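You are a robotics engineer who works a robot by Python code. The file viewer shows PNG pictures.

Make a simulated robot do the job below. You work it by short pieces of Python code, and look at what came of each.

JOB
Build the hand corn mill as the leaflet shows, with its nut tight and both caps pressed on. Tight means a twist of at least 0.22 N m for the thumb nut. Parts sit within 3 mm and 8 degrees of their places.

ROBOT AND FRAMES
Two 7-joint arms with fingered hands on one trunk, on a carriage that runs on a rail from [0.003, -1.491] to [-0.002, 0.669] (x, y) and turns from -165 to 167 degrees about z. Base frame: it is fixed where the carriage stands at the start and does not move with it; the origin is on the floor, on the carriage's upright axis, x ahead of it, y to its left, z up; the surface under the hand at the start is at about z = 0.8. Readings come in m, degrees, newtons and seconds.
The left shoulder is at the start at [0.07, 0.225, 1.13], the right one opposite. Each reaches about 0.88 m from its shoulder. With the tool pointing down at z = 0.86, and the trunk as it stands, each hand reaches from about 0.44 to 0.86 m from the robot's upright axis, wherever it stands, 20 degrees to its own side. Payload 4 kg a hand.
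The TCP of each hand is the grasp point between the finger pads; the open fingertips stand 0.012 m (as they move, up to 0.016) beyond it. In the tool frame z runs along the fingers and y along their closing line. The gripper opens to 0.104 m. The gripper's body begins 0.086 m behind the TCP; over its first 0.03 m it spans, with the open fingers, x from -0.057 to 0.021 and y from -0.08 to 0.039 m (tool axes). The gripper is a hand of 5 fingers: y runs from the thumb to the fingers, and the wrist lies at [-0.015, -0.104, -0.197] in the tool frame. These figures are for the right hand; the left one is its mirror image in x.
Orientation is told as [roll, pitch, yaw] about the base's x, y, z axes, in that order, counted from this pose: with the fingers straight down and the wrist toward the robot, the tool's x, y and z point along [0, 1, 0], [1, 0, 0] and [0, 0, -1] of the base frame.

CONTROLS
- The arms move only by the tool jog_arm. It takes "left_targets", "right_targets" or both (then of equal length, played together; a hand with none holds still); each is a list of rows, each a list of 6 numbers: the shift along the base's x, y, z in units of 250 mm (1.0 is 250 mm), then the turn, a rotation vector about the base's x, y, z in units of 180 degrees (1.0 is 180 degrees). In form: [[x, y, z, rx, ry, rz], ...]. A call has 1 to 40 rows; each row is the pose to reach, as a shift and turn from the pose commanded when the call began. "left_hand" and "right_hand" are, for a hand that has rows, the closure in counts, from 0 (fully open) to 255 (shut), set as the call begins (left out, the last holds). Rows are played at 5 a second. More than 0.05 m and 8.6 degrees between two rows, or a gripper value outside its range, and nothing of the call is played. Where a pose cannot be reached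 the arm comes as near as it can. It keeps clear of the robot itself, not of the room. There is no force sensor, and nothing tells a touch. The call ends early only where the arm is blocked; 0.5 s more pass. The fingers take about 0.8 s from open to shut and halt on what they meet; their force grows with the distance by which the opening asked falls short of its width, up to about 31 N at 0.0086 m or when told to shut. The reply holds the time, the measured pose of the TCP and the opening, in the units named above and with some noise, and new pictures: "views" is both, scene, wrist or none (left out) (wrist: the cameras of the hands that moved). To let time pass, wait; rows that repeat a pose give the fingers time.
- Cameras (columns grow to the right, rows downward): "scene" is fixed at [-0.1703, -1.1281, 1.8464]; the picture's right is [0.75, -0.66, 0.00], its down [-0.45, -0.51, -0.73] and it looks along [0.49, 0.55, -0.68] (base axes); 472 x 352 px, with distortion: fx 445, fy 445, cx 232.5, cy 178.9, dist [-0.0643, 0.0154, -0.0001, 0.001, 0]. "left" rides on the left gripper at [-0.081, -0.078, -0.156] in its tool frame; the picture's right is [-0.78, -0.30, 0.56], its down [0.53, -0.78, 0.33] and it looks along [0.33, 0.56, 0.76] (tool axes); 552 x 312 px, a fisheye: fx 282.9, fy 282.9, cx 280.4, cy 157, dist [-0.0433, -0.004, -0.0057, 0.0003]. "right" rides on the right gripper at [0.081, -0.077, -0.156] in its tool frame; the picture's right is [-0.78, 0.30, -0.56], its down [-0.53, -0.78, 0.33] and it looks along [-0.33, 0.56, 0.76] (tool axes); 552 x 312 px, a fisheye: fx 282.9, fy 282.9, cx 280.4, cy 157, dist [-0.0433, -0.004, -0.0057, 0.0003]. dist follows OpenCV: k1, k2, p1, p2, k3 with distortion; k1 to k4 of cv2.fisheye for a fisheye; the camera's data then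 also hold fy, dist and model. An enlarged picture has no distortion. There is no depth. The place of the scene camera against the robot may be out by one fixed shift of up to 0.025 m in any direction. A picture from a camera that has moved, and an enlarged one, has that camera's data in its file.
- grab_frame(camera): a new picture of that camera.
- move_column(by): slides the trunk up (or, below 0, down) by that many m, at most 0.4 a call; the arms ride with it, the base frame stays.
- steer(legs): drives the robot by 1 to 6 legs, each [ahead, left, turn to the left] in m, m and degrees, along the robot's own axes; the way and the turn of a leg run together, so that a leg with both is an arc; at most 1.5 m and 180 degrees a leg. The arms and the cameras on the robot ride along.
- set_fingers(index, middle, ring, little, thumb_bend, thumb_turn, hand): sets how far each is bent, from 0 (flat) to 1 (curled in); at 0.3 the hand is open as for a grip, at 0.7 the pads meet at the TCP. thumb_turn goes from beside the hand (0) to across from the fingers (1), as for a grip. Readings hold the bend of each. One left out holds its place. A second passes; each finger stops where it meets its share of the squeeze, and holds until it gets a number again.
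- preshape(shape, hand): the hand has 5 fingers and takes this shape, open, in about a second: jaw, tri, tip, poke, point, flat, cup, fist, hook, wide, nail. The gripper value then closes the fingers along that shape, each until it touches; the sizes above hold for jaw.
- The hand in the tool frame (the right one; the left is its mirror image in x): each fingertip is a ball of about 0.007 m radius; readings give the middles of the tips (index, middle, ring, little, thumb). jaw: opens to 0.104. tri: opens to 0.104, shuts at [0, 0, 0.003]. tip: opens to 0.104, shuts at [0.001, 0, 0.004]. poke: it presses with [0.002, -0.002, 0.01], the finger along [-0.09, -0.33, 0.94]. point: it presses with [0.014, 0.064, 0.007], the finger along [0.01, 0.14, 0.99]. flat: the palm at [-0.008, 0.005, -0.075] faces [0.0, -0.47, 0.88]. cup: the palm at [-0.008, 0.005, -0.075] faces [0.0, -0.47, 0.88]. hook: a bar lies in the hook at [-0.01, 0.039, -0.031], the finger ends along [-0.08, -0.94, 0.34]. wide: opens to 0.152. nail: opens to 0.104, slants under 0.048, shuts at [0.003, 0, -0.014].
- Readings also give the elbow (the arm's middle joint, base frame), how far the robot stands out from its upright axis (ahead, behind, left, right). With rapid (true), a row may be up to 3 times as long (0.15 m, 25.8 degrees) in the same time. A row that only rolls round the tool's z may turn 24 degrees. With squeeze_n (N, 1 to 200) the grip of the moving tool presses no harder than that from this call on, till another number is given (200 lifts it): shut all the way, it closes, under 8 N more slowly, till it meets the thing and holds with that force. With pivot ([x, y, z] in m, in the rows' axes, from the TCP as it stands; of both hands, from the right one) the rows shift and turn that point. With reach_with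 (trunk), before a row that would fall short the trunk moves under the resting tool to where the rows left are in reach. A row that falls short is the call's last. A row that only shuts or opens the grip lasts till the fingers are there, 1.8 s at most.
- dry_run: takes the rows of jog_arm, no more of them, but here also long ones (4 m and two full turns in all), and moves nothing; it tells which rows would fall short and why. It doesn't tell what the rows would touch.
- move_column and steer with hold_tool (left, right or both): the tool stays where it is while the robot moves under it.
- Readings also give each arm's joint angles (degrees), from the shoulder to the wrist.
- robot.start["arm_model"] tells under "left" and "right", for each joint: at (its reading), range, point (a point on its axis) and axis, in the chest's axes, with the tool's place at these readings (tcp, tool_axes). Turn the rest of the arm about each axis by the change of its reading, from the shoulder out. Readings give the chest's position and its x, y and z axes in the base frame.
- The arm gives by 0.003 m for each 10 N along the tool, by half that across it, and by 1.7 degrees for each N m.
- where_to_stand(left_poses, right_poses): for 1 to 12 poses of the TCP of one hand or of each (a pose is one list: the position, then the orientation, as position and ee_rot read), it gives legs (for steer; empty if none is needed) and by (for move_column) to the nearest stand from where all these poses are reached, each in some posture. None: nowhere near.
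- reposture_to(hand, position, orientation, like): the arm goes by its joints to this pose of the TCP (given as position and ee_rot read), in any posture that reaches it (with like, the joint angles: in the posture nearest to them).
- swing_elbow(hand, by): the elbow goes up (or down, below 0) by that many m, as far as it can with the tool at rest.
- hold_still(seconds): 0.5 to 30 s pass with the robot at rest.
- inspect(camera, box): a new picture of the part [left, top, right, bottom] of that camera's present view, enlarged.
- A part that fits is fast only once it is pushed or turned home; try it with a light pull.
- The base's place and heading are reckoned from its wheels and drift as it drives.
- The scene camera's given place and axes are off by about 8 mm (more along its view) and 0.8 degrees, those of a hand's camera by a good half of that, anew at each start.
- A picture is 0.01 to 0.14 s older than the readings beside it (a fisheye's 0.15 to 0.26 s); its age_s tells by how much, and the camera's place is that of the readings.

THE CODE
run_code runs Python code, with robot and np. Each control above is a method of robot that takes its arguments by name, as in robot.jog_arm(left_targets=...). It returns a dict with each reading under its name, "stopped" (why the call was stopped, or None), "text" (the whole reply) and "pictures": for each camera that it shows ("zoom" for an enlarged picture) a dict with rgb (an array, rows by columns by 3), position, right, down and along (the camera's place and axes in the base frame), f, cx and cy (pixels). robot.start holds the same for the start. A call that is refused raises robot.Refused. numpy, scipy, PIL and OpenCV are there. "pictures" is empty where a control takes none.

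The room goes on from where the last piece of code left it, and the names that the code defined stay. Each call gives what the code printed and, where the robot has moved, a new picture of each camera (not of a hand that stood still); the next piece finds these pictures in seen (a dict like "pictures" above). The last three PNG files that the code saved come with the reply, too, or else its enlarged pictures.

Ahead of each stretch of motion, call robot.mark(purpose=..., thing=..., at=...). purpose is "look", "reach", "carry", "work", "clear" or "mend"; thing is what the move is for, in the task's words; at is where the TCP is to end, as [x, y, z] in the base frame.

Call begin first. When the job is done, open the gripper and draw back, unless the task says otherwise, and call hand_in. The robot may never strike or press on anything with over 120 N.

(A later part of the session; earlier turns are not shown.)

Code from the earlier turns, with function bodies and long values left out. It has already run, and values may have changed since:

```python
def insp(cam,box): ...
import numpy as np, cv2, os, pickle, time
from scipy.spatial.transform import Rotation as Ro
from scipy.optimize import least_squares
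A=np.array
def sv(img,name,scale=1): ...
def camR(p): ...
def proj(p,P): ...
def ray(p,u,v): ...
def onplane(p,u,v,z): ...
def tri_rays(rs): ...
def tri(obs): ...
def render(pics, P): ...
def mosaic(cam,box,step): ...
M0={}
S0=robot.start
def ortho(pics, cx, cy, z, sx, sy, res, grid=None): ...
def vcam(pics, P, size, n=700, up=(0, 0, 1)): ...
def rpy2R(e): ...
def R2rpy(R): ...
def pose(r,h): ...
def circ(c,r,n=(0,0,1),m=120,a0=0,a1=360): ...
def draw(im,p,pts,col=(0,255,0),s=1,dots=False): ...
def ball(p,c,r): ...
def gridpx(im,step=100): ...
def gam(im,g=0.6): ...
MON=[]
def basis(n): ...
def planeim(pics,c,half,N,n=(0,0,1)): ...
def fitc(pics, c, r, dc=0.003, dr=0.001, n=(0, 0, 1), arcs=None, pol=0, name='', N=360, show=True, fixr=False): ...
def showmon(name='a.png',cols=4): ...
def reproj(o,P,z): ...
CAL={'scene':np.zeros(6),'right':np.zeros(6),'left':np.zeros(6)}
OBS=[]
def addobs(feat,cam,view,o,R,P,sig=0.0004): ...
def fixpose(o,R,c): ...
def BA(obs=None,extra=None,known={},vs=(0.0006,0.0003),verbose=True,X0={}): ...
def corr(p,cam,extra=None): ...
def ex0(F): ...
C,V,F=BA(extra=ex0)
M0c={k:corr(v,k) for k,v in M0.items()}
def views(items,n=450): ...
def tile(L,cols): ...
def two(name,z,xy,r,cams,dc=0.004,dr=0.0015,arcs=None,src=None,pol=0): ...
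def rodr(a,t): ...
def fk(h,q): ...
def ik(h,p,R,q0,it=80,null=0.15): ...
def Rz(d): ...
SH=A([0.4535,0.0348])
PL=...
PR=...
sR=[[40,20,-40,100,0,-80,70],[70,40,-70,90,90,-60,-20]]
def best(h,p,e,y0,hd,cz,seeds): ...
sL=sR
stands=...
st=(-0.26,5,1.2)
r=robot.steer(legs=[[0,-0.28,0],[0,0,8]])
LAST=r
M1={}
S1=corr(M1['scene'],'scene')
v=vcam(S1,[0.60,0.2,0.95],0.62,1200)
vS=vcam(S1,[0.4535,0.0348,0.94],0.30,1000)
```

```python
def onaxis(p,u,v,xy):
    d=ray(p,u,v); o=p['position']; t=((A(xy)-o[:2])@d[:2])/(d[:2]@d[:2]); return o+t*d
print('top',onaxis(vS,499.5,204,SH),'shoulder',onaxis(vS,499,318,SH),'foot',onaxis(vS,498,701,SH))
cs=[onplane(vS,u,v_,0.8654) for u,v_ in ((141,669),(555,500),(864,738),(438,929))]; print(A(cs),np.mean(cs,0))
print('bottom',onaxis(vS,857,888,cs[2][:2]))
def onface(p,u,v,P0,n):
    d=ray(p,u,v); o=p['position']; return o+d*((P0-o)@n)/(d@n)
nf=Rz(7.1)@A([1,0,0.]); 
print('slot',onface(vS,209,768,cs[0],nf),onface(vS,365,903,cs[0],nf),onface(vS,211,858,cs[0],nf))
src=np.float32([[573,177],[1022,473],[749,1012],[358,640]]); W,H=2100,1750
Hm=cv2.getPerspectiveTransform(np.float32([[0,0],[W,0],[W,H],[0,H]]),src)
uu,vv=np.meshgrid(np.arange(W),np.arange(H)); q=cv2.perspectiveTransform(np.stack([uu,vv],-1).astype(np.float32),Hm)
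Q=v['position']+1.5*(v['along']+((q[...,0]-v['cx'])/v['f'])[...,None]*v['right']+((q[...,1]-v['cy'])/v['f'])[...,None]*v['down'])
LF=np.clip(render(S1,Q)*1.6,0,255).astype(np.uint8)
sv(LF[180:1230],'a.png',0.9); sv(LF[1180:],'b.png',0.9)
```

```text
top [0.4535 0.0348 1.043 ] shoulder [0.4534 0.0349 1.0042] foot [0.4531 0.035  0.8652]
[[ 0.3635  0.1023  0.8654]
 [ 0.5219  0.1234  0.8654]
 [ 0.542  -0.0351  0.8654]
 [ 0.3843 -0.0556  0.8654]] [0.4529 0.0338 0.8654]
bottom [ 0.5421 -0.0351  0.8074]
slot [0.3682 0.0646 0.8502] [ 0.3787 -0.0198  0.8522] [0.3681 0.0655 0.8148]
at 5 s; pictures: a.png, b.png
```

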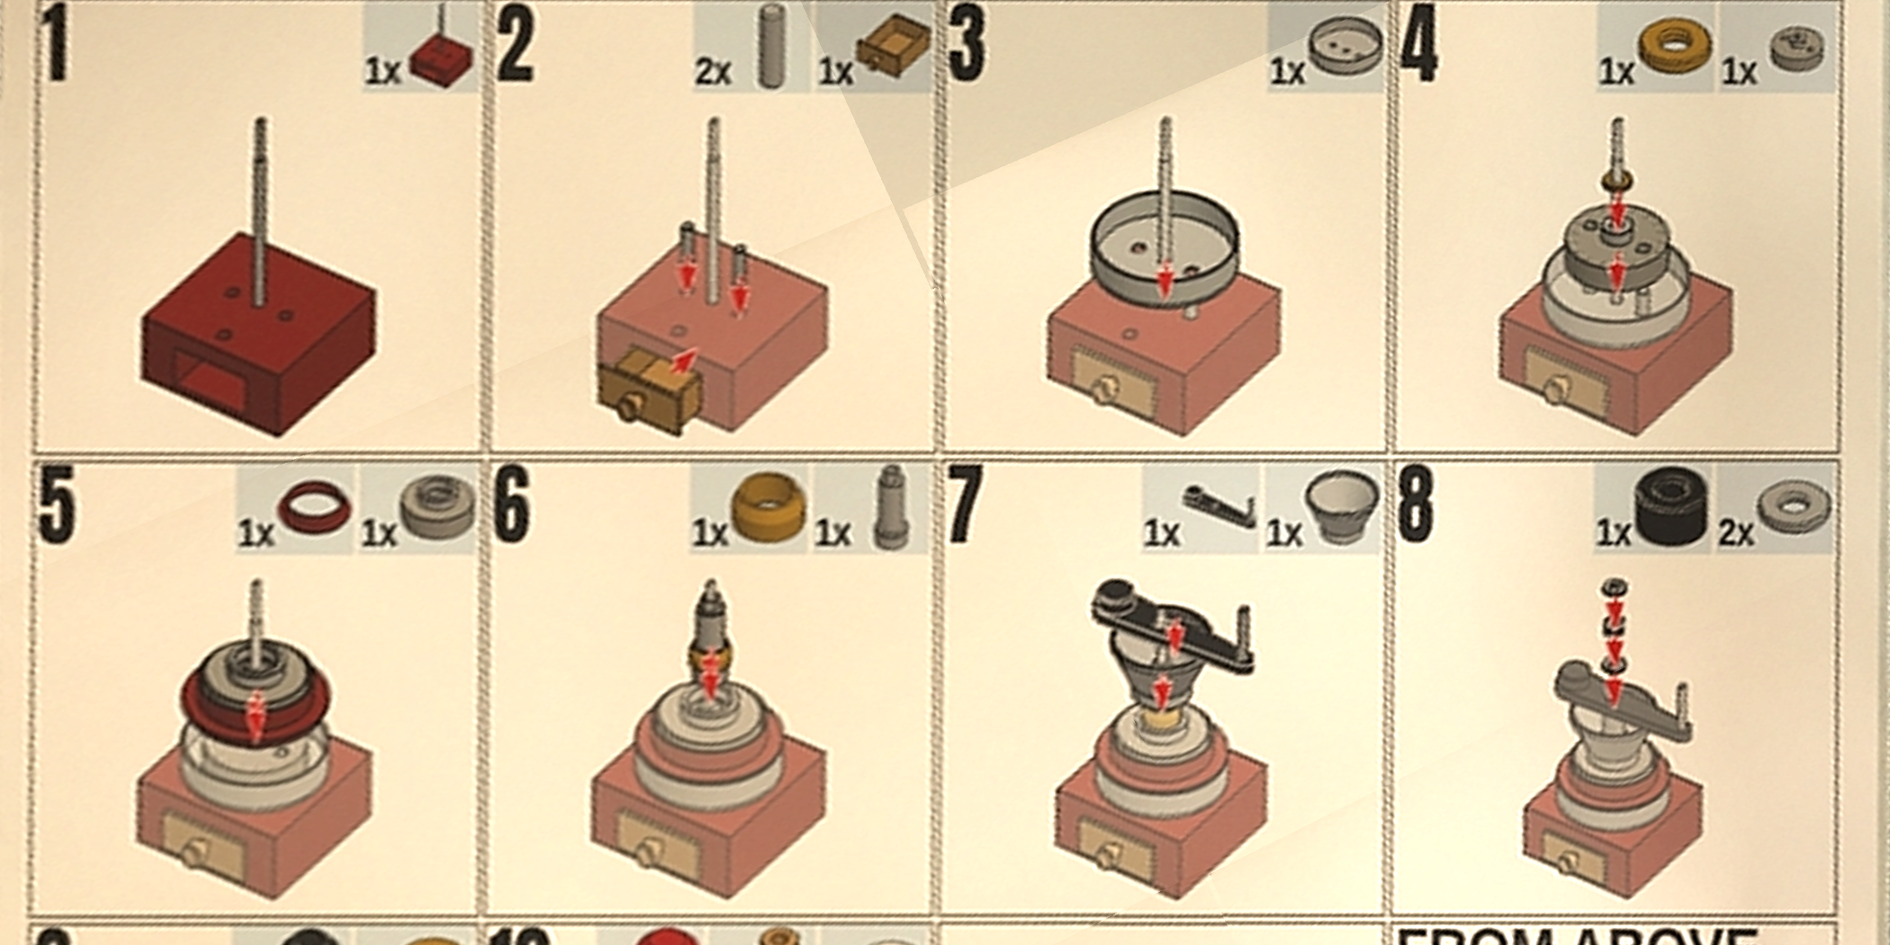

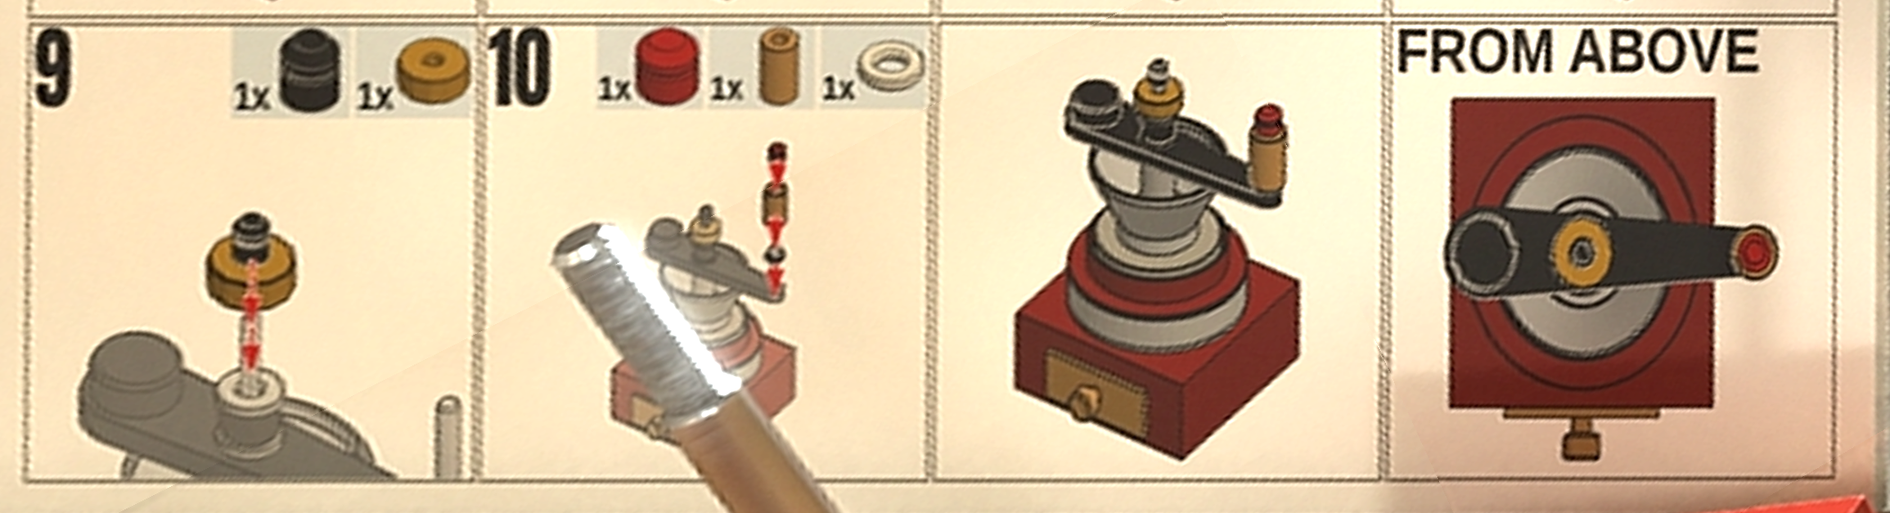

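```python
lib7=r'''
def BA(obs=None,extra=None,known={},vs=(0.0006,0.0003),verbose=1):
    obs=OBS if obs is None else obs
    fs=[f for f in dict.fromkeys(o[0] for o in obs) if f not in known and len({(p[1],p[2]) for p in obs if p[0]==f})>=2]
    obs=[o for o in obs if o[0] in fs or o[0] in known]
    views=list(dict.fromkeys((o[1],o[2]) for o in obs)); cams=['scene','right','left']
    P0=[tri_rays([(o[3],o[4]@o[5]) for o in obs if o[0]==f])[0] for f in fs]
    x0=np.concatenate([CAL[c] for c in cams]+[np.zeros(3)]+[np.zeros(6*len(views))]+P0); nv=21+6*len(views)
    allf=fs+list(known); KP=A([known[k] for k in known]).reshape(-1,3)
    fi=A([allf.index(o[0]) for o in obs]); vi=A([views.index((o[1],o[2])) for o in obs]); vc=A([cams.index(v[0]) for v in views])
    old=A([o[2]==0 and o[1]!='scene' for o in obs])
    Oo=A([o[3] for o in obs]); Rr=A([o[4] for o in obs]); Dd=A([o[5] for o in obs]); Sg=A([o[6] for o in obs])
    vsig=A([[1e-6]*6 if v[0]=='scene' else [vs[0]]*3+[vs[1]]*3 for v in views])
    def res(x,only=False):
        Cc=x[:18].reshape(3,6); st=x[18:21]; Vv=x[21:nv].reshape(-1,6); Fa=np.vstack([x[nv:].reshape(-1,3),KP])
        cc=Cc[vc]+Vv; dR=Ro.from_rotvec(cc[:,:3]).as_matrix()
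        P=Fa[fi].copy(); P[old]=P[old]@Rz(np.degrees(st[2])).T+[st[0],st[1],0]
        e=np.einsum('nji,nj->ni',dR[vi],np.einsum('nji,nj->ni',Rr,P-Oo)-cc[vi,3:]); L=np.linalg.norm(e,axis=1); e=e/L[:,None]-Dd
        if only: return np.linalg.norm(e,axis=1)*L*1000
        e=e/Sg[:,None]; e=e/((1+(e*e).sum(1)/6)**0.25)[:,None]
        r=[e.ravel(),Cc[0]/A([0.012]*3+[0.02]*3),(Cc[1:]/A([0.005]*3+[0.003]*3)).ravel(),st/A([0.004,0.008,0.008]),(Vv/vsig).ravel()]
        if extra: r.append(A(extra(dict(zip(allf,Fa))),float))
        return np.concatenate(r)
    s=least_squares(res,x0,x_scale=0.001); x=s.x
    C={c:x[6*i:6*i+6] for i,c in enumerate(cams)}; V={v:x[21+6*i:27+6*i] for i,v in enumerate(views)}; F={**known,**{f:x[nv+3*i:nv+3*i+3] for i,f in enumerate(fs)}}
    sd=np.sqrt(np.diag(np.linalg.inv(s.jac.T@s.jac))); V['stand']=x[18:21]
    if verbose:
        for i,c in enumerate(cams): print(c,'rot deg',np.degrees(C[c][:3]).round(2),'t mm',(C[c][3:]*1000).round(1),'sd',np.degrees(sd[6*i:6*i+3]).round(2),(sd[6*i+3:6*i+6]*1000).round(1))
        print('stand',x[18:21].round(4)); e=res(x,True)
        for i,f in enumerate(fs):
            if verbose is True or verbose==1 or f in verbose: print(f,F[f].round(4),'sd',(sd[nv+3*i:nv+3*i+3]*1000).round(1),' '.join('%s%s:%.1f'%(o[1][0],o[2],ee) for o,ee in zip(obs,e) if o[0]==f))
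        print('views',{v[0][0]+str(v[1]):(round(float(np.degrees(np.linalg.norm(V[v][:3]))),2),round(float(np.linalg.norm(V[v][3:])*1000),1)) for v in views if v[0]!='scene'})
        print('cost',round(s.cost,1),'n',len(obs))
    return C,V,F
def keep(feat,cam,view,pic,f,sig=None):
    # store a fit made in a corrected picture as a raw observation
    o,R=pic['raw']; d=f['R'].T@f['d']
    OBS[:]=[q for q in OBS if (q[0],q[1],q[2])!=(feat,cam,view)]
    OBS.append((feat,cam,view,o,R,d,sig or (0.0002 if cam=='scene' else max(0.0004,0.00012/np.linalg.norm(f['c']-f['o'])))))
RAD={}
def observe(cam,view,pics,feats,dc=0.003,qmin=0.45,store=True):
    out={}
    for k in feats:
        f=fitc(pics,F[k],RAD[k],dc,0.0003+RAD[k]*0.01,name='%s %s%s'%(k,cam[0],view)); out[k]=f
        if store and f['q']>=qmin: keep(k,cam,view,pics[0],f)
    print(cam,view,{k:tuple((1000*(f['c']-F[k])[:2]).round(1).tolist())+(round(float(f['q']),2),) for k,f in out.items()})
    return out
'''
open('/workdir/lib6.py','w').write(lib7); exec(lib7)
F.update(bL=A([0.4496,0.0654,0.8654]),bedtop=A([0.718,-0.6605,0.8324]),runtop=A([0.5635,-0.4665,0.8359]),runneck=A([0.5635,-0.4665,0.8488]),runhex=A([0.5637,-0.4665,0.8427]),collar=A([0.6514,-0.7907,0.8259]),bedR=A([0.718,-0.6915,0.8325]))
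RAD.update(wA=0.0142,wB=0.0068,panC=0.0056,panL=0.0066,panR=0.0066,cup1=0.0069,cup2=0.0069,pin1=0.0045,pin2=0.0045,wW=0.012,gripT=0.014,bedL=0.0067,bedR=0.0067,bF=0.007,bR=0.0064,bL=0.0064,bedtop=0.05,runtop=0.05,runneck=0.0273,runhex=0.0059,collar=0.014)
_=observe('scene',0,M0c['scene'],['bedtop','runtop','runneck','runhex','bedR'],0.002)
_=observe('right',0,M0c['right'],['runtop','runneck','runhex','collar'],0.002)
_=observe('left',0,M0c['left'],['bedtop'],0.002); MON.clear()
_=observe('scene',0,S1,['bF','bR','bL'],0.002)
M1c={k:corr(v,k) for k,v in M1.items()}
_=observe('right',1,M1c['right'],['wA','panC','panL','panR','cup1','cup2','wW','gripT','bedL','bedR','bedtop','runtop','runneck','runhex','collar','pin1','pin2'],0.009)
_=observe('left',1,M1c['left'],['wA','wB','panC','panL','panR','bedL','bedR','bedtop','runtop','runneck','runhex','pin2'],0.009)
showmon('a.png',6)
```

```text
scene 0 {'bedtop': (-0.1, -0.0, 0.88), 'runtop': (0.1, 0.1, 0.93), 'runneck': (0.1, 0.0, 0.91), 'runhex': (-0.0, 0.0, 0.53), 'bedR': (-0.4, -0.1, 0.62)}
right 0 {'runtop': (0.0, 0.0, 0.95), 'runneck': (-0.0, 0.0, 0.92), 'runhex': (0.1, 0.0, 0.61), 'collar': (-0.0, 0.1, 0.89)}
left 0 {'bedtop': (0.1, -0.1, 0.65)}
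scene 0 {'bF': (0.0, -0.4, 0.54), 'bR': (-0.1, -0.3, 0.56), 'bL': (-0.3, -0.1, 0.36)}
right 1 {'wA': (1.4, 4.4, 1.0), 'panC': (2.4, 3.9, 0.95), 'panL': (2.4, 4.1, 0.97), 'panR': (2.3, 3.6, 0.97), 'cup1': (0.8, 3.2, 1.0), 'cup2': (0.9, 2.9, 1.0), 'wW': (1.8, 2.1, 0.92), 'gripT': (1.7, 1.8, 0.95), 'bedL': (1.9, 2.6, 0.86), 'bedR': (1.6, 2.4, 0.8), 'bedtop': (2.0, 2.6, 0.92), 'runtop': (1.9, 2.9, 0.78), 'runneck': (1.8, 2.7, 0.9), 'runhex': (1.8, 2.7, 0.72), 'collar': (2.0, 2.5, 1.0), 'pin1': (0.7, 4.8, 0.47), 'pin2': (1.5, 3.4, 0.61)}
left 1 {'wA': (2.2, 1.0, 0.93), 'wB': (2.6, 1.1, 0.52), 'panC': (2.5, 0.5, 0.99), 'panL': (2.5, 0.6, 0.98), 'panR': (2.4, 0.4, 0.99), 'bedL': (1.7, -0.1, 1.0), 'bedR': (1.5, -0.1, 0.98), 'bedtop': (1.8, -0.1, 0.97), 'runtop': (1.9, 0.5, 0.93), 'runneck': (1.3, 0.7, 0.72), 'runhex': (1.6, 0.3, 0.76), 'pin2': (2.2, 0.9, 0.83)}
at 5 s; pictures: a.png
```

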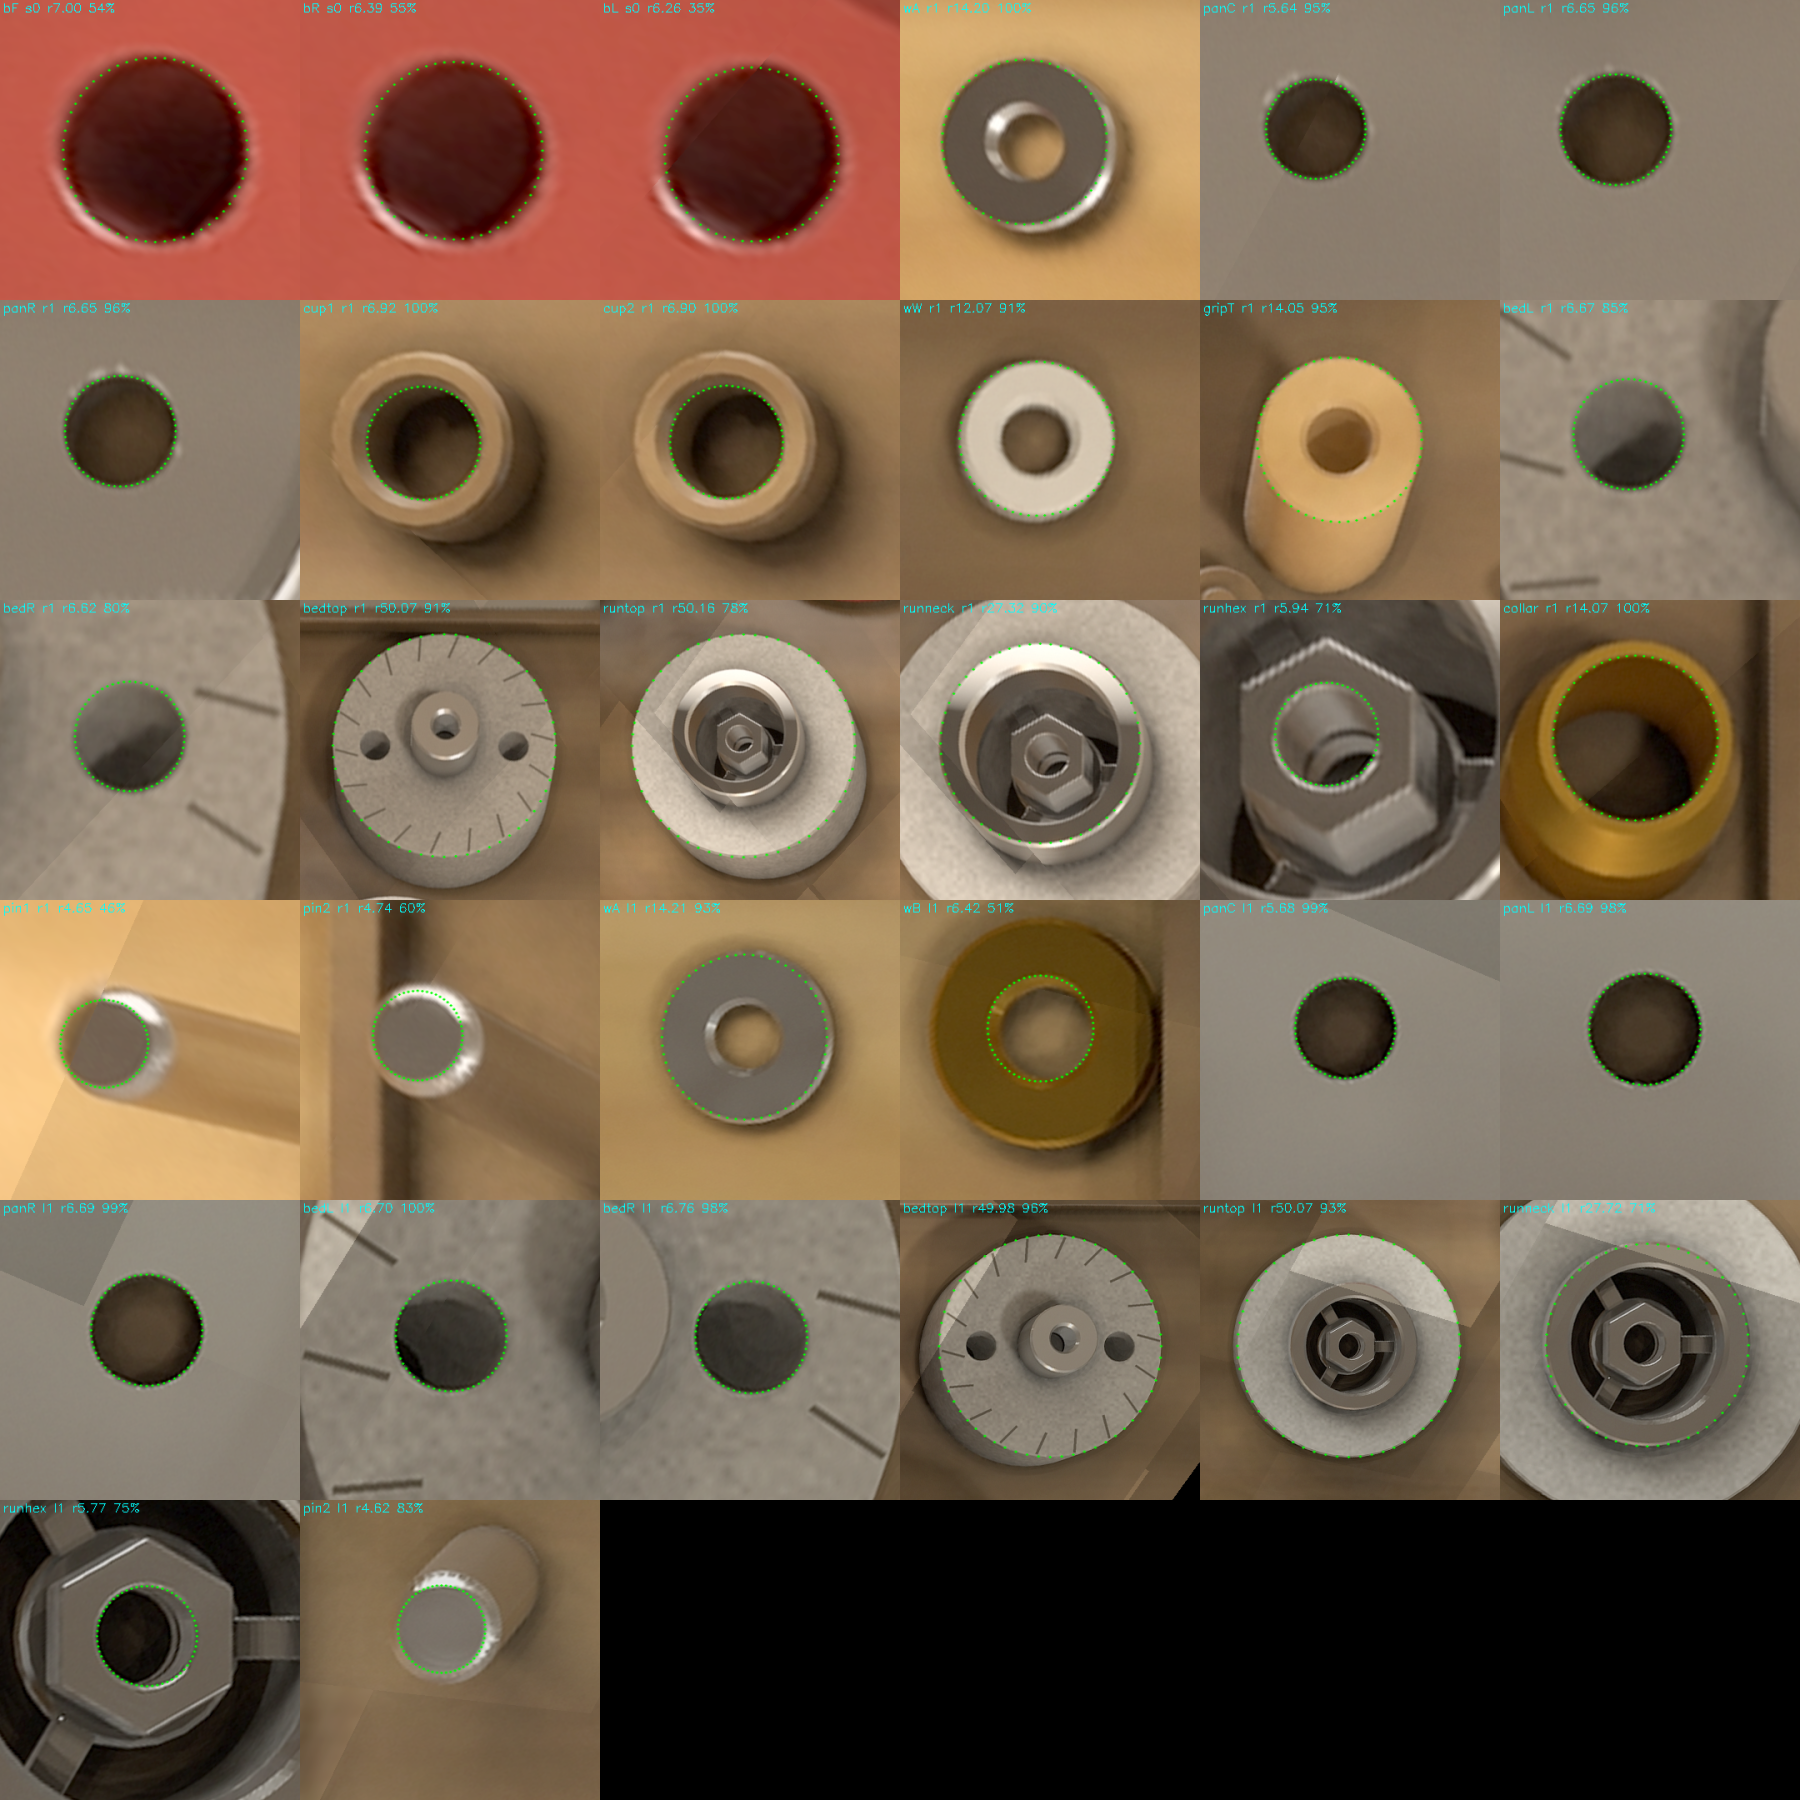

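```python
OBS[:]=[o for o in OBS if not (o[2]==1 and o[0] in('pin1',)) and not (o[2]==1 and o[1]=='left' and o[0]=='runneck')]
C,V,F1=BA(extra=ex0,vs=(0.001,0.0005))
for h in ('right','left'):
    for rr,pp in ((S0,M0[h][0]),(LAST,M1[h][0])):
        p,R=pose(rr,h); print(h,R.T@(pp['position']-p),(R.T@camR(pp))[:,2],(R.T@camR(pp))[:,0])
        tp,tR,_,_=fk(h,rr[h+'_joint angles']); Rc=A(rr['chest axes']).T
        print('   fk-reading',(Rc@tp+rr['chest position']-p)*1000)
print(LAST['left_position'],type(LAST['left_position']))
```

```text
scene rot deg [-0.03 -0.35 -0.09] t mm [-2.1 15.5 -1.8] sd [0.13 0.17 0.16] [3.9 3.9 6.7]
right rot deg [-0.17 -0.05 -0.58] t mm [ 1.6  0.8 -2. ] sd [0.15 0.14 0.16] [2.2 2.5 2.2]
left rot deg [0.29 0.05 0.28] t mm [-0.2  0.2  2.7] sd [0.16 0.16 0.17] [2.4 2.3 2.3]
stand [-0.001  -0.003   0.0004]
wA [ 0.5345 -0.1797  0.8024] sd [2.9 3.7 4.3] s0:0.0 r0:0.1 l0:0.1 r1:0.1 l1:0.1
wB [ 0.5893 -0.2424  0.803 ] sd [2.9 3.4 4.3] s0:0.2 r0:0.2 l0:0.1 l1:0.3
panC [ 0.715  -0.3483  0.8091] sd [3.3 3.1 4.4] s0:0.1 r0:0.1 l0:0.1 r1:0.1 l1:0.1
panL [ 0.7152 -0.3169  0.8091] sd [3.3 3.2 4.4] s0:0.1 r0:0.1 l0:0.1 r1:0.2 l1:0.0
panR [ 0.7149 -0.3796  0.8091] sd [3.3 2.9 4.4] s0:0.0 r0:0.0 l0:0.1 r1:0.0 l1:0.0
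cup1 [ 0.3999 -0.3083  0.8127] sd [2.7 3.1 4.3] s0:0.1 r0:0.1 l0:0.1 r1:0.2
cup2 [ 0.3996 -0.364   0.8126] sd [2.6 2.9 4.3] s0:0.1 r0:0.0 l0:0.0 r1:0.1
pin1 [ 0.4084 -0.1485  0.834 ] sd [2.8 3.9 4.1] r0:0.2 l0:0.1
pin2 [ 0.4745 -0.2875  0.8425] sd [2.6 3.1 4.1] s0:0.3 r0:0.2 l0:0.1 r1:0.1 l1:0.1
wC [ 0.3676 -0.5126  0.8088] sd [2.6 2.5 4.5] s0:0.1 r0:0.2
wW [ 0.5564 -0.7521  0.809 ] sd [2.8 2.7 4.7] s0:0.0 r0:0.1 r1:0.1
gripT [ 0.4861 -0.6821  0.8453] sd [2.6 2.5 4.4] s0:0.1 r0:0.0 r1:0.1
bedL [ 0.722  -0.6304  0.8278] sd [3.3 2.6 4.6] s0:0.0 l0:0.2 r1:0.1 l1:0.1
bF [0.3965 0.0327 0.8608] sd [3.  4.9 3.8] r0:0.1 l0:0.1 s0:0.1
bR [0.4588 0.0092 0.8608] sd [3.  4.7 3.8] r0:0.1 l0:0.0 s0:0.0
bedtop [ 0.7219 -0.6617  0.8277] sd [3.3 2.6 4.6] s0:0.0 l0:0.1 r1:0.0 l1:0.0
runtop [ 0.5659 -0.4659  0.8314] sd [2.7 2.6 4.3] s0:0.0 r0:0.0 r1:0.1 l1:0.0
runneck [ 0.5661 -0.4659  0.8442] sd [2.7 2.6 4.2] s0:0.1 r0:0.0 r1:0.1
runhex [ 0.566  -0.466   0.8384] sd [2.7 2.6 4.3] s0:0.1 r0:0.2 r1:0.1 l1:0.1
bedR [ 0.7217 -0.6931  0.8277] sd [3.3 2.7 4.6] s0:0.0 r1:0.1 l1:0.0
collar [ 0.6539 -0.7927  0.8226] sd [3.2 2.9 4.8] r0:0.0 r1:0.0
views {'r0': (0.07, 0.3), 'l0': (0.06, 0.1), 'r1': (0.07, 0.3), 'l1': (0.05, 0.1)}
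cost 12.7 n 77
right [ 0.0825 -0.0783 -0.1549] [-0.3369  0.5548  0.7608] [-0.7754  0.2949 -0.5584]
   fk-reading [-0.9494  1.1823 -0.3038]
right [ 0.0819 -0.0772 -0.1557] [-0.3344  0.5577  0.7597] [-0.7753  0.2955 -0.5581]
   fk-reading [0.7657 0.9187 1.0633]
left [-0.0822 -0.0777 -0.1554] [0.3334 0.5545 0.7625] [-0.776  -0.298   0.5559]
   fk-reading [-0.3927  1.4712  0.2461]
left [-0.0798 -0.0779 -0.1545] [0.3316 0.5584 0.7604] [-0.7776 -0.2946  0.5554]
   fk-reading [-0.5161  1.6527  0.6417]
[0.6265, -0.2785, 1.2392] <class 'list'>
at 5 s; pictures: none, as the robot has not moved
```

```python
CAL.update(C); F.update(F1)
lib8=r'''
CMD={}; LOG=[]
def note(r):
    global LAST
    if 'left_position' in r: LAST=r; LOG.append({k:v for k,v in r.items() if k not in('pictures',)})
    if r.get('stopped'): print('STOPPED:',r['stopped'])
    return r
def st(h,r=None):
    r=r or LAST; p,R=pose(r,h); s=''
    if h in CMD: s='off mm %s deg %s'%(((p-CMD[h][0])*1000).round(1),np.degrees(Ro.from_matrix(R@CMD[h][1].T).as_rotvec()).round(1))
    print(h,'t',r['time'],r[h+'_position'],r[h+'_ee_rot'],'open',r[h+'_opening'],s,'q',r[h+'_joint angles'],'elbow',r[h+'_elbow'],'chest z',r['chest position'][2])
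def tips(h,r=None,show=True):
    r=r or LAST; T=A(r[h+'_fingertips'])
    if show: print(h,r[h+'_shape'],'bend',r[h+'_bend'],'tips mm',(T*1000).round(1).tolist())
    return T
def asR(e): e=A(e,float); return e if e.shape==(3,3) else rpy2R(e)
def plan(h,wps,smooth=0.6,start=None):
    # wps: (position, orientation or None, speed m/s); returns poses at 5 a second, corners rounded
    p0,Rs=start or CMD[h]; ts=[0.]; ps=[A(p0,float)]; Rl=[Rs]
    for w in wps:
        p=ps[-1] if w[0] is None else A(w[0],float); R=Rl[-1] if w[1] is None else asR(w[1]); v=w[2] if len(w)>2 else 0.2
        wv=w[3] if len(w)>3 else 38.
        d=np.linalg.norm(p-ps[-1]); a=np.degrees(Ro.from_matrix(R@Rl[-1].T).magnitude())
        ts.append(ts[-1]+max(d/v,a/wv,0.02)); ps.append(p); Rl.append(R)
    n=max(1,int(np.ceil((ts[-1]+smooth)/0.2-1e-6))); k=(n*0.2-smooth)/ts[-1]; ts=A(ts)*k
    from scipy.spatial.transform import Slerp
    sl=Slerp(ts,Ro.from_matrix(Rl)); ps=A(ps); out=[]
    for i in range(1,n+1):
        tt=np.clip(i*0.2-np.linspace(0,smooth,9),0,ts[-1])
        out.append((A([np.interp(tt,ts,ps[:,j]).mean() for j in range(3)]),sl(tt).mean().as_matrix()))
    out[-1]=(ps[-1],Rl[-1]); return out
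def torows(h,path,start=None):
    p0,Rs=start or CMD[h]
    return [np.r_[(p-p0)/0.25,Ro.from_matrix(R@Rs.T).as_rotvec()/np.pi].round(6).tolist() for p,R in path]
def dry(**paths):
    for h,path in paths.items():
        if len(path)>40: path=[path[int(round(i))] for i in np.linspace(0,len(path)-1,40)]
        d=robot.dry_run(**{h+'_targets':torows(h,path)}); print('dry',h,len(path),d['text'].split('\n'+h+' fingertips')[0][:700])
        ok='every row is in reach' in d['text']
    return ok
def play(left=None,right=None,left_hand=None,right_hand=None,**kw):
    paths={h:list(p) for h,p in (('left',left),('right',right)) if p is not None}; n=max(len(p) for p in paths.values())
    for p in paths.values(): p+= [p[-1]]*(n-len(p))
    for i in range(0,n,40):
        a=dict(kw)
        for h,p in paths.items(): a[h+'_targets']=torows(h,p[i:i+40])
        if i==0:
            if left_hand is not None: a['left_hand']=int(left_hand)
            if right_hand is not None: a['right_hand']=int(right_hand)
        r=note(robot.jog_arm(**a)); bad=bool(r.get('stopped'))
        for h,p in paths.items():
            CMD[h]=p[i:i+40][-1]
            if np.linalg.norm(A(r[h+'_position'])-CMD[h][0])>0.008: bad=True
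        if bad:
            print('CHECK:',r['text'][:600]); break
    for h in paths: st(h)
    return r
def go(h,wps,grip=None,smooth=0.6,**kw):
    return play(**{h:plan(h,wps,smooth),h+'_hand':grip},**kw)
def grip(h,val,n=1,**kw):
    r=play(**{h:[CMD[h]]*n,h+'_hand':val},**kw); tips(h); return r
def chest(r=None):
    r=r or LAST; return A(r['chest position']),A(r['chest axes']).T
def shoot(cam,pts,rad=0.02,view=None):
    # enlarged pictures round the given points, corrected for the mounting
    g=corr(robot.grab_frame(camera=cam)['pictures'][cam],cam); H,W=g['rgb'].shape[:2]; out=[g]; done=[]
    for P in pts:
        P,rr=(P if isinstance(P,tuple) else (P,rad)); P=A(P,float)
        uv=proj(g,ball(g,P,rr)); lo=uv.min(0); hi=uv.max(0); c=(lo+hi)/2
        if not (0<c[0]<W and 0<c[1]<H): print('out of view',cam,P,c); continue
        if any((lo>b[:2]).all() and (hi<b[2:]).all() for b in done): continue
        s=max((hi-lo).max()/2,26)
        nx=int(np.ceil(s/42)); e=s/nx
        for i in range(nx):
            for j in range(nx):
                cc=c-s+e*(2*A([i,j])+1); b=A([max(0,cc[0]-e-1),max(0,cc[1]-e-1),min(W,cc[0]+e+1),min(H,cc[1]+e+1)])
                if b[2]-b[0]<8 or b[3]-b[1]<8: continue
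                out.append(corr(insp(cam,[int(round(x)) for x in b]),cam)); done.append(b)
    return out
'''
open('/workdir/lib7.py','w').write(lib8); exec(lib8)
for h in ('left','right'): CMD[h]=pose(LAST,h)
c,Rc=chest()
tgt=(A([0.405,-0.14,0.93]),[-15,0,0])
q1,e,m,_=ik('left',Rc.T@(tgt[0]-c),Rc.T@rpy2R(tgt[1]),[37,45,-71,130,17,-72,80]); print(q1.round(0),e,m)
q0=A(LAST['left_joint angles'])
for s in np.linspace(0,1,11):
    tp,tR,pts,_=fk('left',q0+s*(q1-q0)); print(round(s,1),(Rc@tp+c).round(3),'z axis',(Rc@tR[:,2]).round(2),'wrist',(Rc@pts[5]+c).round(2),'elbow',(Rc@pts[3]+c).round(2))
dry(left=plan('left',[(tgt[0],tgt[1],0.2),([0.408,-0.1485,0.83],None,0.1)]))
```

```text
[ 52.  48. -71. 137.  33. -78.  80.] 2.0186025587243462e-16 6.868024746315939
0.0 [ 0.626 -0.277  1.24 ] z axis [ 0. -0. -1.] wrist [ 0.52 -0.28  1.44] elbow [ 0.35 -0.02  1.35]
0.1 [ 0.598 -0.352  1.206] z axis [-0.15 -0.51 -0.84] wrist [ 0.52 -0.25  1.39] elbow [0.36 0.01 1.32]
0.2 [ 0.563 -0.403  1.215] z axis [-0.26 -0.88 -0.41] wrist [ 0.52 -0.23  1.35] elbow [0.36 0.04 1.28]
0.3 [ 0.545 -0.419  1.248] z axis [-0.15 -0.98  0.13] wrist [ 0.51 -0.21  1.31] elbow [0.36 0.07 1.25]
0.4 [ 0.552 -0.4    1.275] z axis [ 0.18 -0.84  0.51] wrist [ 0.5  -0.18  1.27] elbow [0.35 0.1  1.21]
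0.5 [ 0.575 -0.357  1.273] z axis [ 0.6  -0.58  0.55] wrist [ 0.48 -0.16  1.23] elbow [0.34 0.12 1.18]
0.6 [ 0.597 -0.305  1.233] z axis [ 0.91 -0.32  0.26] wrist [ 0.45 -0.14  1.2 ] elbow [0.32 0.15 1.15]
0.7 [ 0.597 -0.255  1.162] z axis [ 0.96 -0.17 -0.22] wrist [ 0.42 -0.12  1.17] elbow [0.29 0.17 1.12]
0.8 [ 0.564 -0.212  1.076] z axis [ 0.75 -0.14 -0.65] wrist [ 0.38 -0.1   1.15] elbow [0.26 0.19 1.09]
0.9 [ 0.498 -0.175  0.994] z axis [ 0.38 -0.19 -0.91] wrist [ 0.34 -0.09  1.13] elbow [0.23 0.21 1.08]
1.0 [ 0.405 -0.14   0.93 ] z axis [ 0.   -0.26 -0.97] wrist [ 0.3  -0.07  1.12] elbow [0.2  0.22 1.07]
dry left 19 every row is in reach
at 5 s; pictures: scene
```

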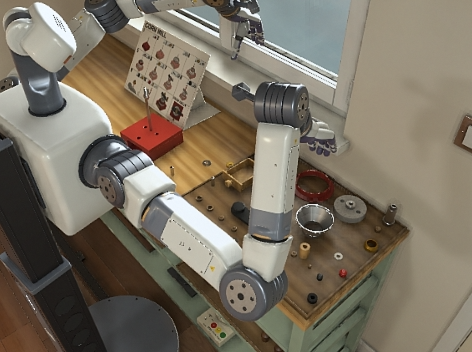

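```python
robot.mark(purpose='reach',thing='dowel',at=[0.4084,-0.1485,0.828])
note(robot.preshape(shape='tri',hand='left')); tips('left')
gs=[robot.grab_frame(camera='right')['pictures']['right']]
try:
    r=note(robot.reposture_to(hand='left',position=[0.405,-0.143,0.915],orientation=[-15,0,0],like=[50,48,-71,136,31,-77,80]))
    CMD['left']=(A([0.405,-0.143,0.915]),rpy2R([-15,0,0])); st('left'); st('right')
except robot.Refused as e: print('refused',e)
gs.append(robot.grab_frame(camera='right')['pictures']['right'])
for g in [M1['right'][0]]+gs: print(g['position'],g['along'],g['right'])
for l in LOG: print(l['right_position'],l['right_ee_rot'],l['chest position'])
```

```text
left tri bend [0.31, 0.3, 0.93, 0.92, 0.3, 0.97] tips mm [[-9.3, 58.2, 3.4], [8.6, 59.1, 4.3], [26.3, -7.2, -53.2], [36.3, -9.1, -55.4], [-0.6, -59.4, 1.8]]
left t 10.1 [0.4044, -0.1426, 0.9147] [-15.0, -0.2, 0.2] open 0.102 off mm [-0.6  0.4 -0.3] deg [ 0.  -0.2  0.2] q [46.6, 47.3, -68.3, 136.2, 29.6, -77.5, 78.2] elbow [0.1888, 0.2179, 1.0472] chest z 1.2084
right t 10.1 [0.3758, -0.7029, 1.2365] [0.1, 0.1, 7.8] open 0.1038 off mm [ 0.3  0.4 -0.1] deg [0. 0. 0.] q [-9.4, 77.5, 71.1, 118.0, 93.6, -115.2, 17.9] elbow [0.1479, -0.8177, 1.1541] chest z 1.2084
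[ 0.2882 -0.6329  1.3926] [ 0.5964 -0.2544 -0.7613] [ 0.399  -0.7289  0.5563]
[ 0.2884 -0.6324  1.3927] [ 0.5962 -0.2546 -0.7614] [ 0.3993 -0.7287  0.5563]
[ 0.2885 -0.6325  1.3926] [ 0.5961 -0.2545 -0.7616] [ 0.3995 -0.7287  0.5563]
[0.3757, -0.7028, 1.2366] [0.1, 0.1, 7.8] [0.0008, -0.2728, 1.2097]
[0.3758, -0.7029, 1.2365] [0.1, 0.1, 7.8] [0.0011, -0.2734, 1.2084]
at 10 s; pictures: scene, left
```

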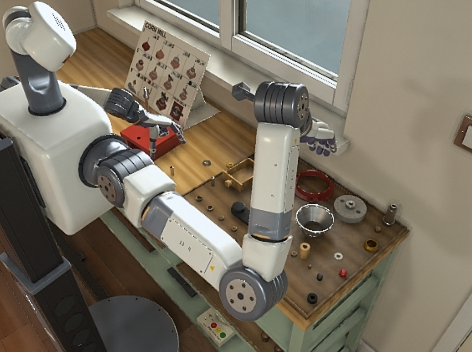

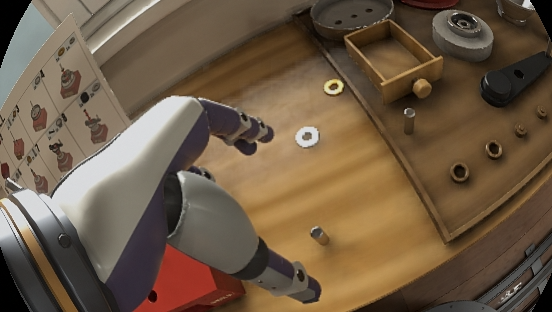

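```python
fe=['pin1','pin2','wA','wB','cup1','cup2','panC','panL','panR','runtop','runneck','runhex','bR']
P2=shoot('left',[(F[k],RAD[k]+0.006) for k in fe]+[(F['pin1']-[0,0,0.018],0.03)])
RAD['wB']=0.0133; OBS[:]=[o for o in OBS if not(o[0]=='wB' and o[2]==1)]
_=observe('left',2,P2,fe,0.005)
showmon('a.png',5)
sv(gam(vcam(P2,F['pin1']-[0,0,0.018],0.06,700)['rgb']),'b.png')
```

```text
left 2 {'pin1': (-1.9, -1.3, 0.62), 'pin2': (-0.3, -0.4, 0.66), 'wA': (-2.5, 0.4, 0.95), 'wB': (-2.3, 1.2, 0.97), 'cup1': (-0.1, -2.0, 0.98), 'cup2': (0.7, -2.1, 1.0), 'panC': (-3.4, 4.3, 0.79), 'panL': (-3.7, 3.9, 0.88), 'panR': (-3.1, 4.5, 0.87), 'runtop': (0.8, 1.8, 0.86), 'runneck': (0.9, 1.9, 0.85), 'runhex': (0.6, 2.5, 0.57), 'bR': (-0.8, 5.0, 0.55)}
at 10 s; pictures: a.png, b.png
```

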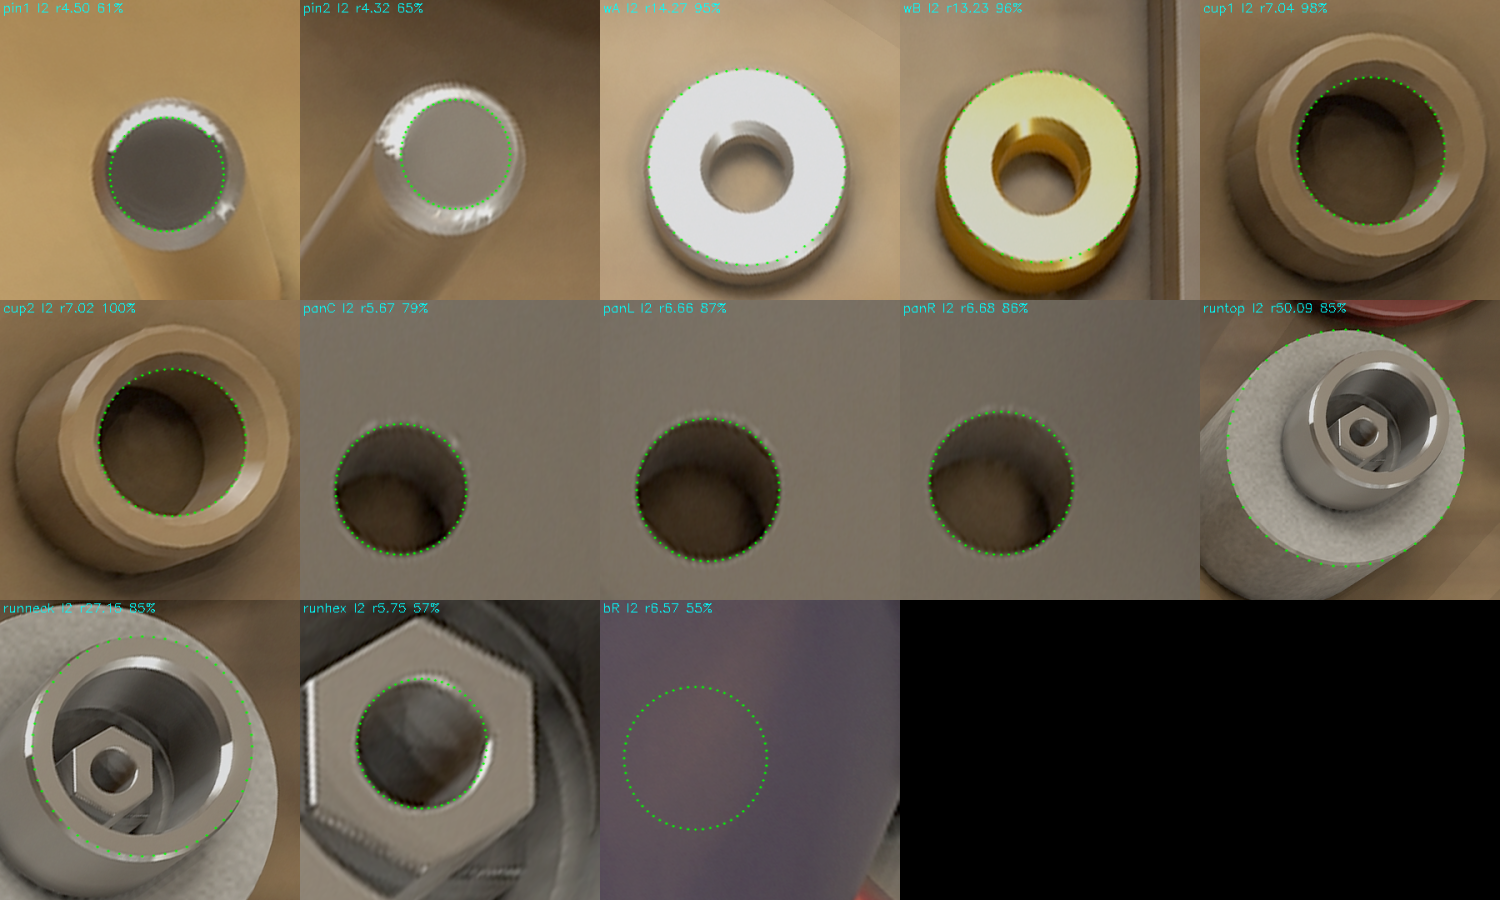

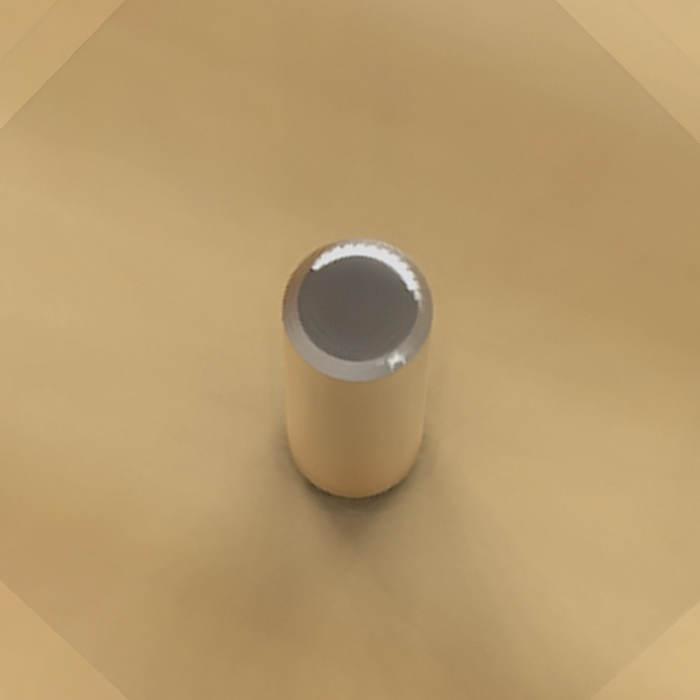

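```python
def drop(feat,cam=None,view=None): OBS[:]=[o for o in OBS if not(o[0]==feat and cam in(None,o[1]) and view in (None,o[2]))]
drop('bR','left',2)
C,V,F1=BA(extra=ex0,vs=(0.001,0.0005)); CAL.update(C); F.update(F1)
def tipview(h,pics=None,s=0.05,n=500,idx=(0,1,4)):
    p,R=pose(LAST,h); T=p+tips(h,show=False)@R.T
    pics=pics or shoot(h,[(T[i],0.015) for i in idx]); out=[]
    for i in idx:
        v=vcam(pics,T[i],s,n,up=-R[:,2]); im=np.ascontiguousarray(gam(v['rgb']))
        for t in T: draw(im,v,ball(v,t,0.007))
        out.append(im)
    return np.hstack(out)
sv(tipview('left'),'a.png')
```

```text
scene rot deg [-0.34 -0.48  0.1 ] t mm [ 1.3  9.7 -3.6] sd [0.11 0.13 0.12] [3.6 3.  3.1]
right rot deg [-0.53 -0.14 -0.6 ] t mm [ 3.7  0.8 -3.3] sd [0.14 0.11 0.12] [2.  2.1 2.1]
left rot deg [0.37 0.3  0.56] t mm [1.6 0.1 0.9] sd [0.1  0.14 0.13] [2.1 2.1 1.9]
stand [-0.0003  0.0003 -0.0037]
wA [ 0.5315 -0.1836  0.8033] sd [2.3 2.2 2.1] s0:0.1 r0:0.1 l0:0.2 r1:0.1 l1:0.2 l2:0.0
wB [ 0.586  -0.2463  0.8039] sd [2.3 2.2 2.1] s0:0.2 r0:0.1 l0:0.1 l2:0.0
panC [ 0.7118 -0.3519  0.8091] sd [2.3 2.3 2.1] s0:0.1 r0:0.0 l0:0.3 r1:0.1 l1:0.2 l2:0.3
panL [ 0.712  -0.3206  0.8089] sd [2.3 2.3 2.1] s0:0.0 r0:0.0 l0:0.3 r1:0.2 l1:0.1 l2:0.2
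panR [ 0.7117 -0.3832  0.8089] sd [2.3 2.2 2.1] s0:0.1 r0:0.0 l0:0.3 r1:0.1 l1:0.1 l2:0.2
cup1 [ 0.3969 -0.3123  0.8154] sd [2.2 2.  2. ] s0:0.1 r0:0.1 l0:0.5 r1:0.1 l2:0.1
cup2 [ 0.3967 -0.3677  0.8154] sd [2.2 2.  2. ] s0:0.2 r0:0.1 l0:0.5 r1:0.1 l2:0.2
pin1 [ 0.4056 -0.1526  0.8358] sd [2.2 2.2 2.2] r0:0.2 l0:0.1 l2:0.0
pin2 [ 0.4717 -0.2912  0.8443] sd [2.2 2.1 2. ] s0:0.3 r0:0.3 l0:0.1 r1:0.1 l1:0.4 l2:0.1
wC [ 0.365  -0.5156  0.8105] sd [2.3 1.9 2.1] s0:0.2 r0:0.4
wW [ 0.5532 -0.755   0.8104] sd [2.6 2.  2.1] s0:0.1 r0:0.1 r1:0.1
gripT [ 0.4831 -0.6849  0.8471] sd [2.4 1.9 2. ] s0:0.0 r0:0.1 r1:0.1
bedL [ 0.7183 -0.6338  0.8286] sd [2.5 2.1 2.1] s0:0.0 l0:0.4 r1:0.1 l1:0.2
bF [0.394  0.0283 0.8626] sd [2.4 2.4 2.2] r0:0.1 l0:0.1 s0:0.1
bR [0.4561 0.0047 0.8625] sd [2.3 2.4 2.2] r0:0.2 l0:0.1 s0:0.1
bedtop [ 0.7182 -0.6651  0.8285] sd [2.6 2.1 2.1] s0:0.1 l0:0.3 r1:0.1 l1:0.2
runtop [ 0.5628 -0.4692  0.8328] sd [2.3 2.  2. ] s0:0.1 r0:0.1 r1:0.1 l1:0.2 l2:0.0
runneck [ 0.563  -0.4693  0.8455] sd [2.3 2.  2. ] s0:0.0 r0:0.1 r1:0.1 l2:0.1
runhex [ 0.563  -0.4693  0.8394] sd [2.3 2.  2. ] s0:0.1 r0:0.1 r1:0.1 l1:0.4 l2:0.1
bedR [ 0.7178 -0.6964  0.8287] sd [2.6 2.1 2.1] s0:0.1 r1:0.1 l1:0.0
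collar [ 0.6512 -0.796   0.8225] sd [2.8 2.2 2.4] r0:0.1 r1:0.1
views {'r0': (0.07, 0.4), 'l0': (0.05, 0.4), 'r1': (0.09, 0.4), 'l1': (0.26, 0.4), 'l2': (0.34, 0.4)}
cost 64.6 n 88
at 10 s; pictures: a.png
```

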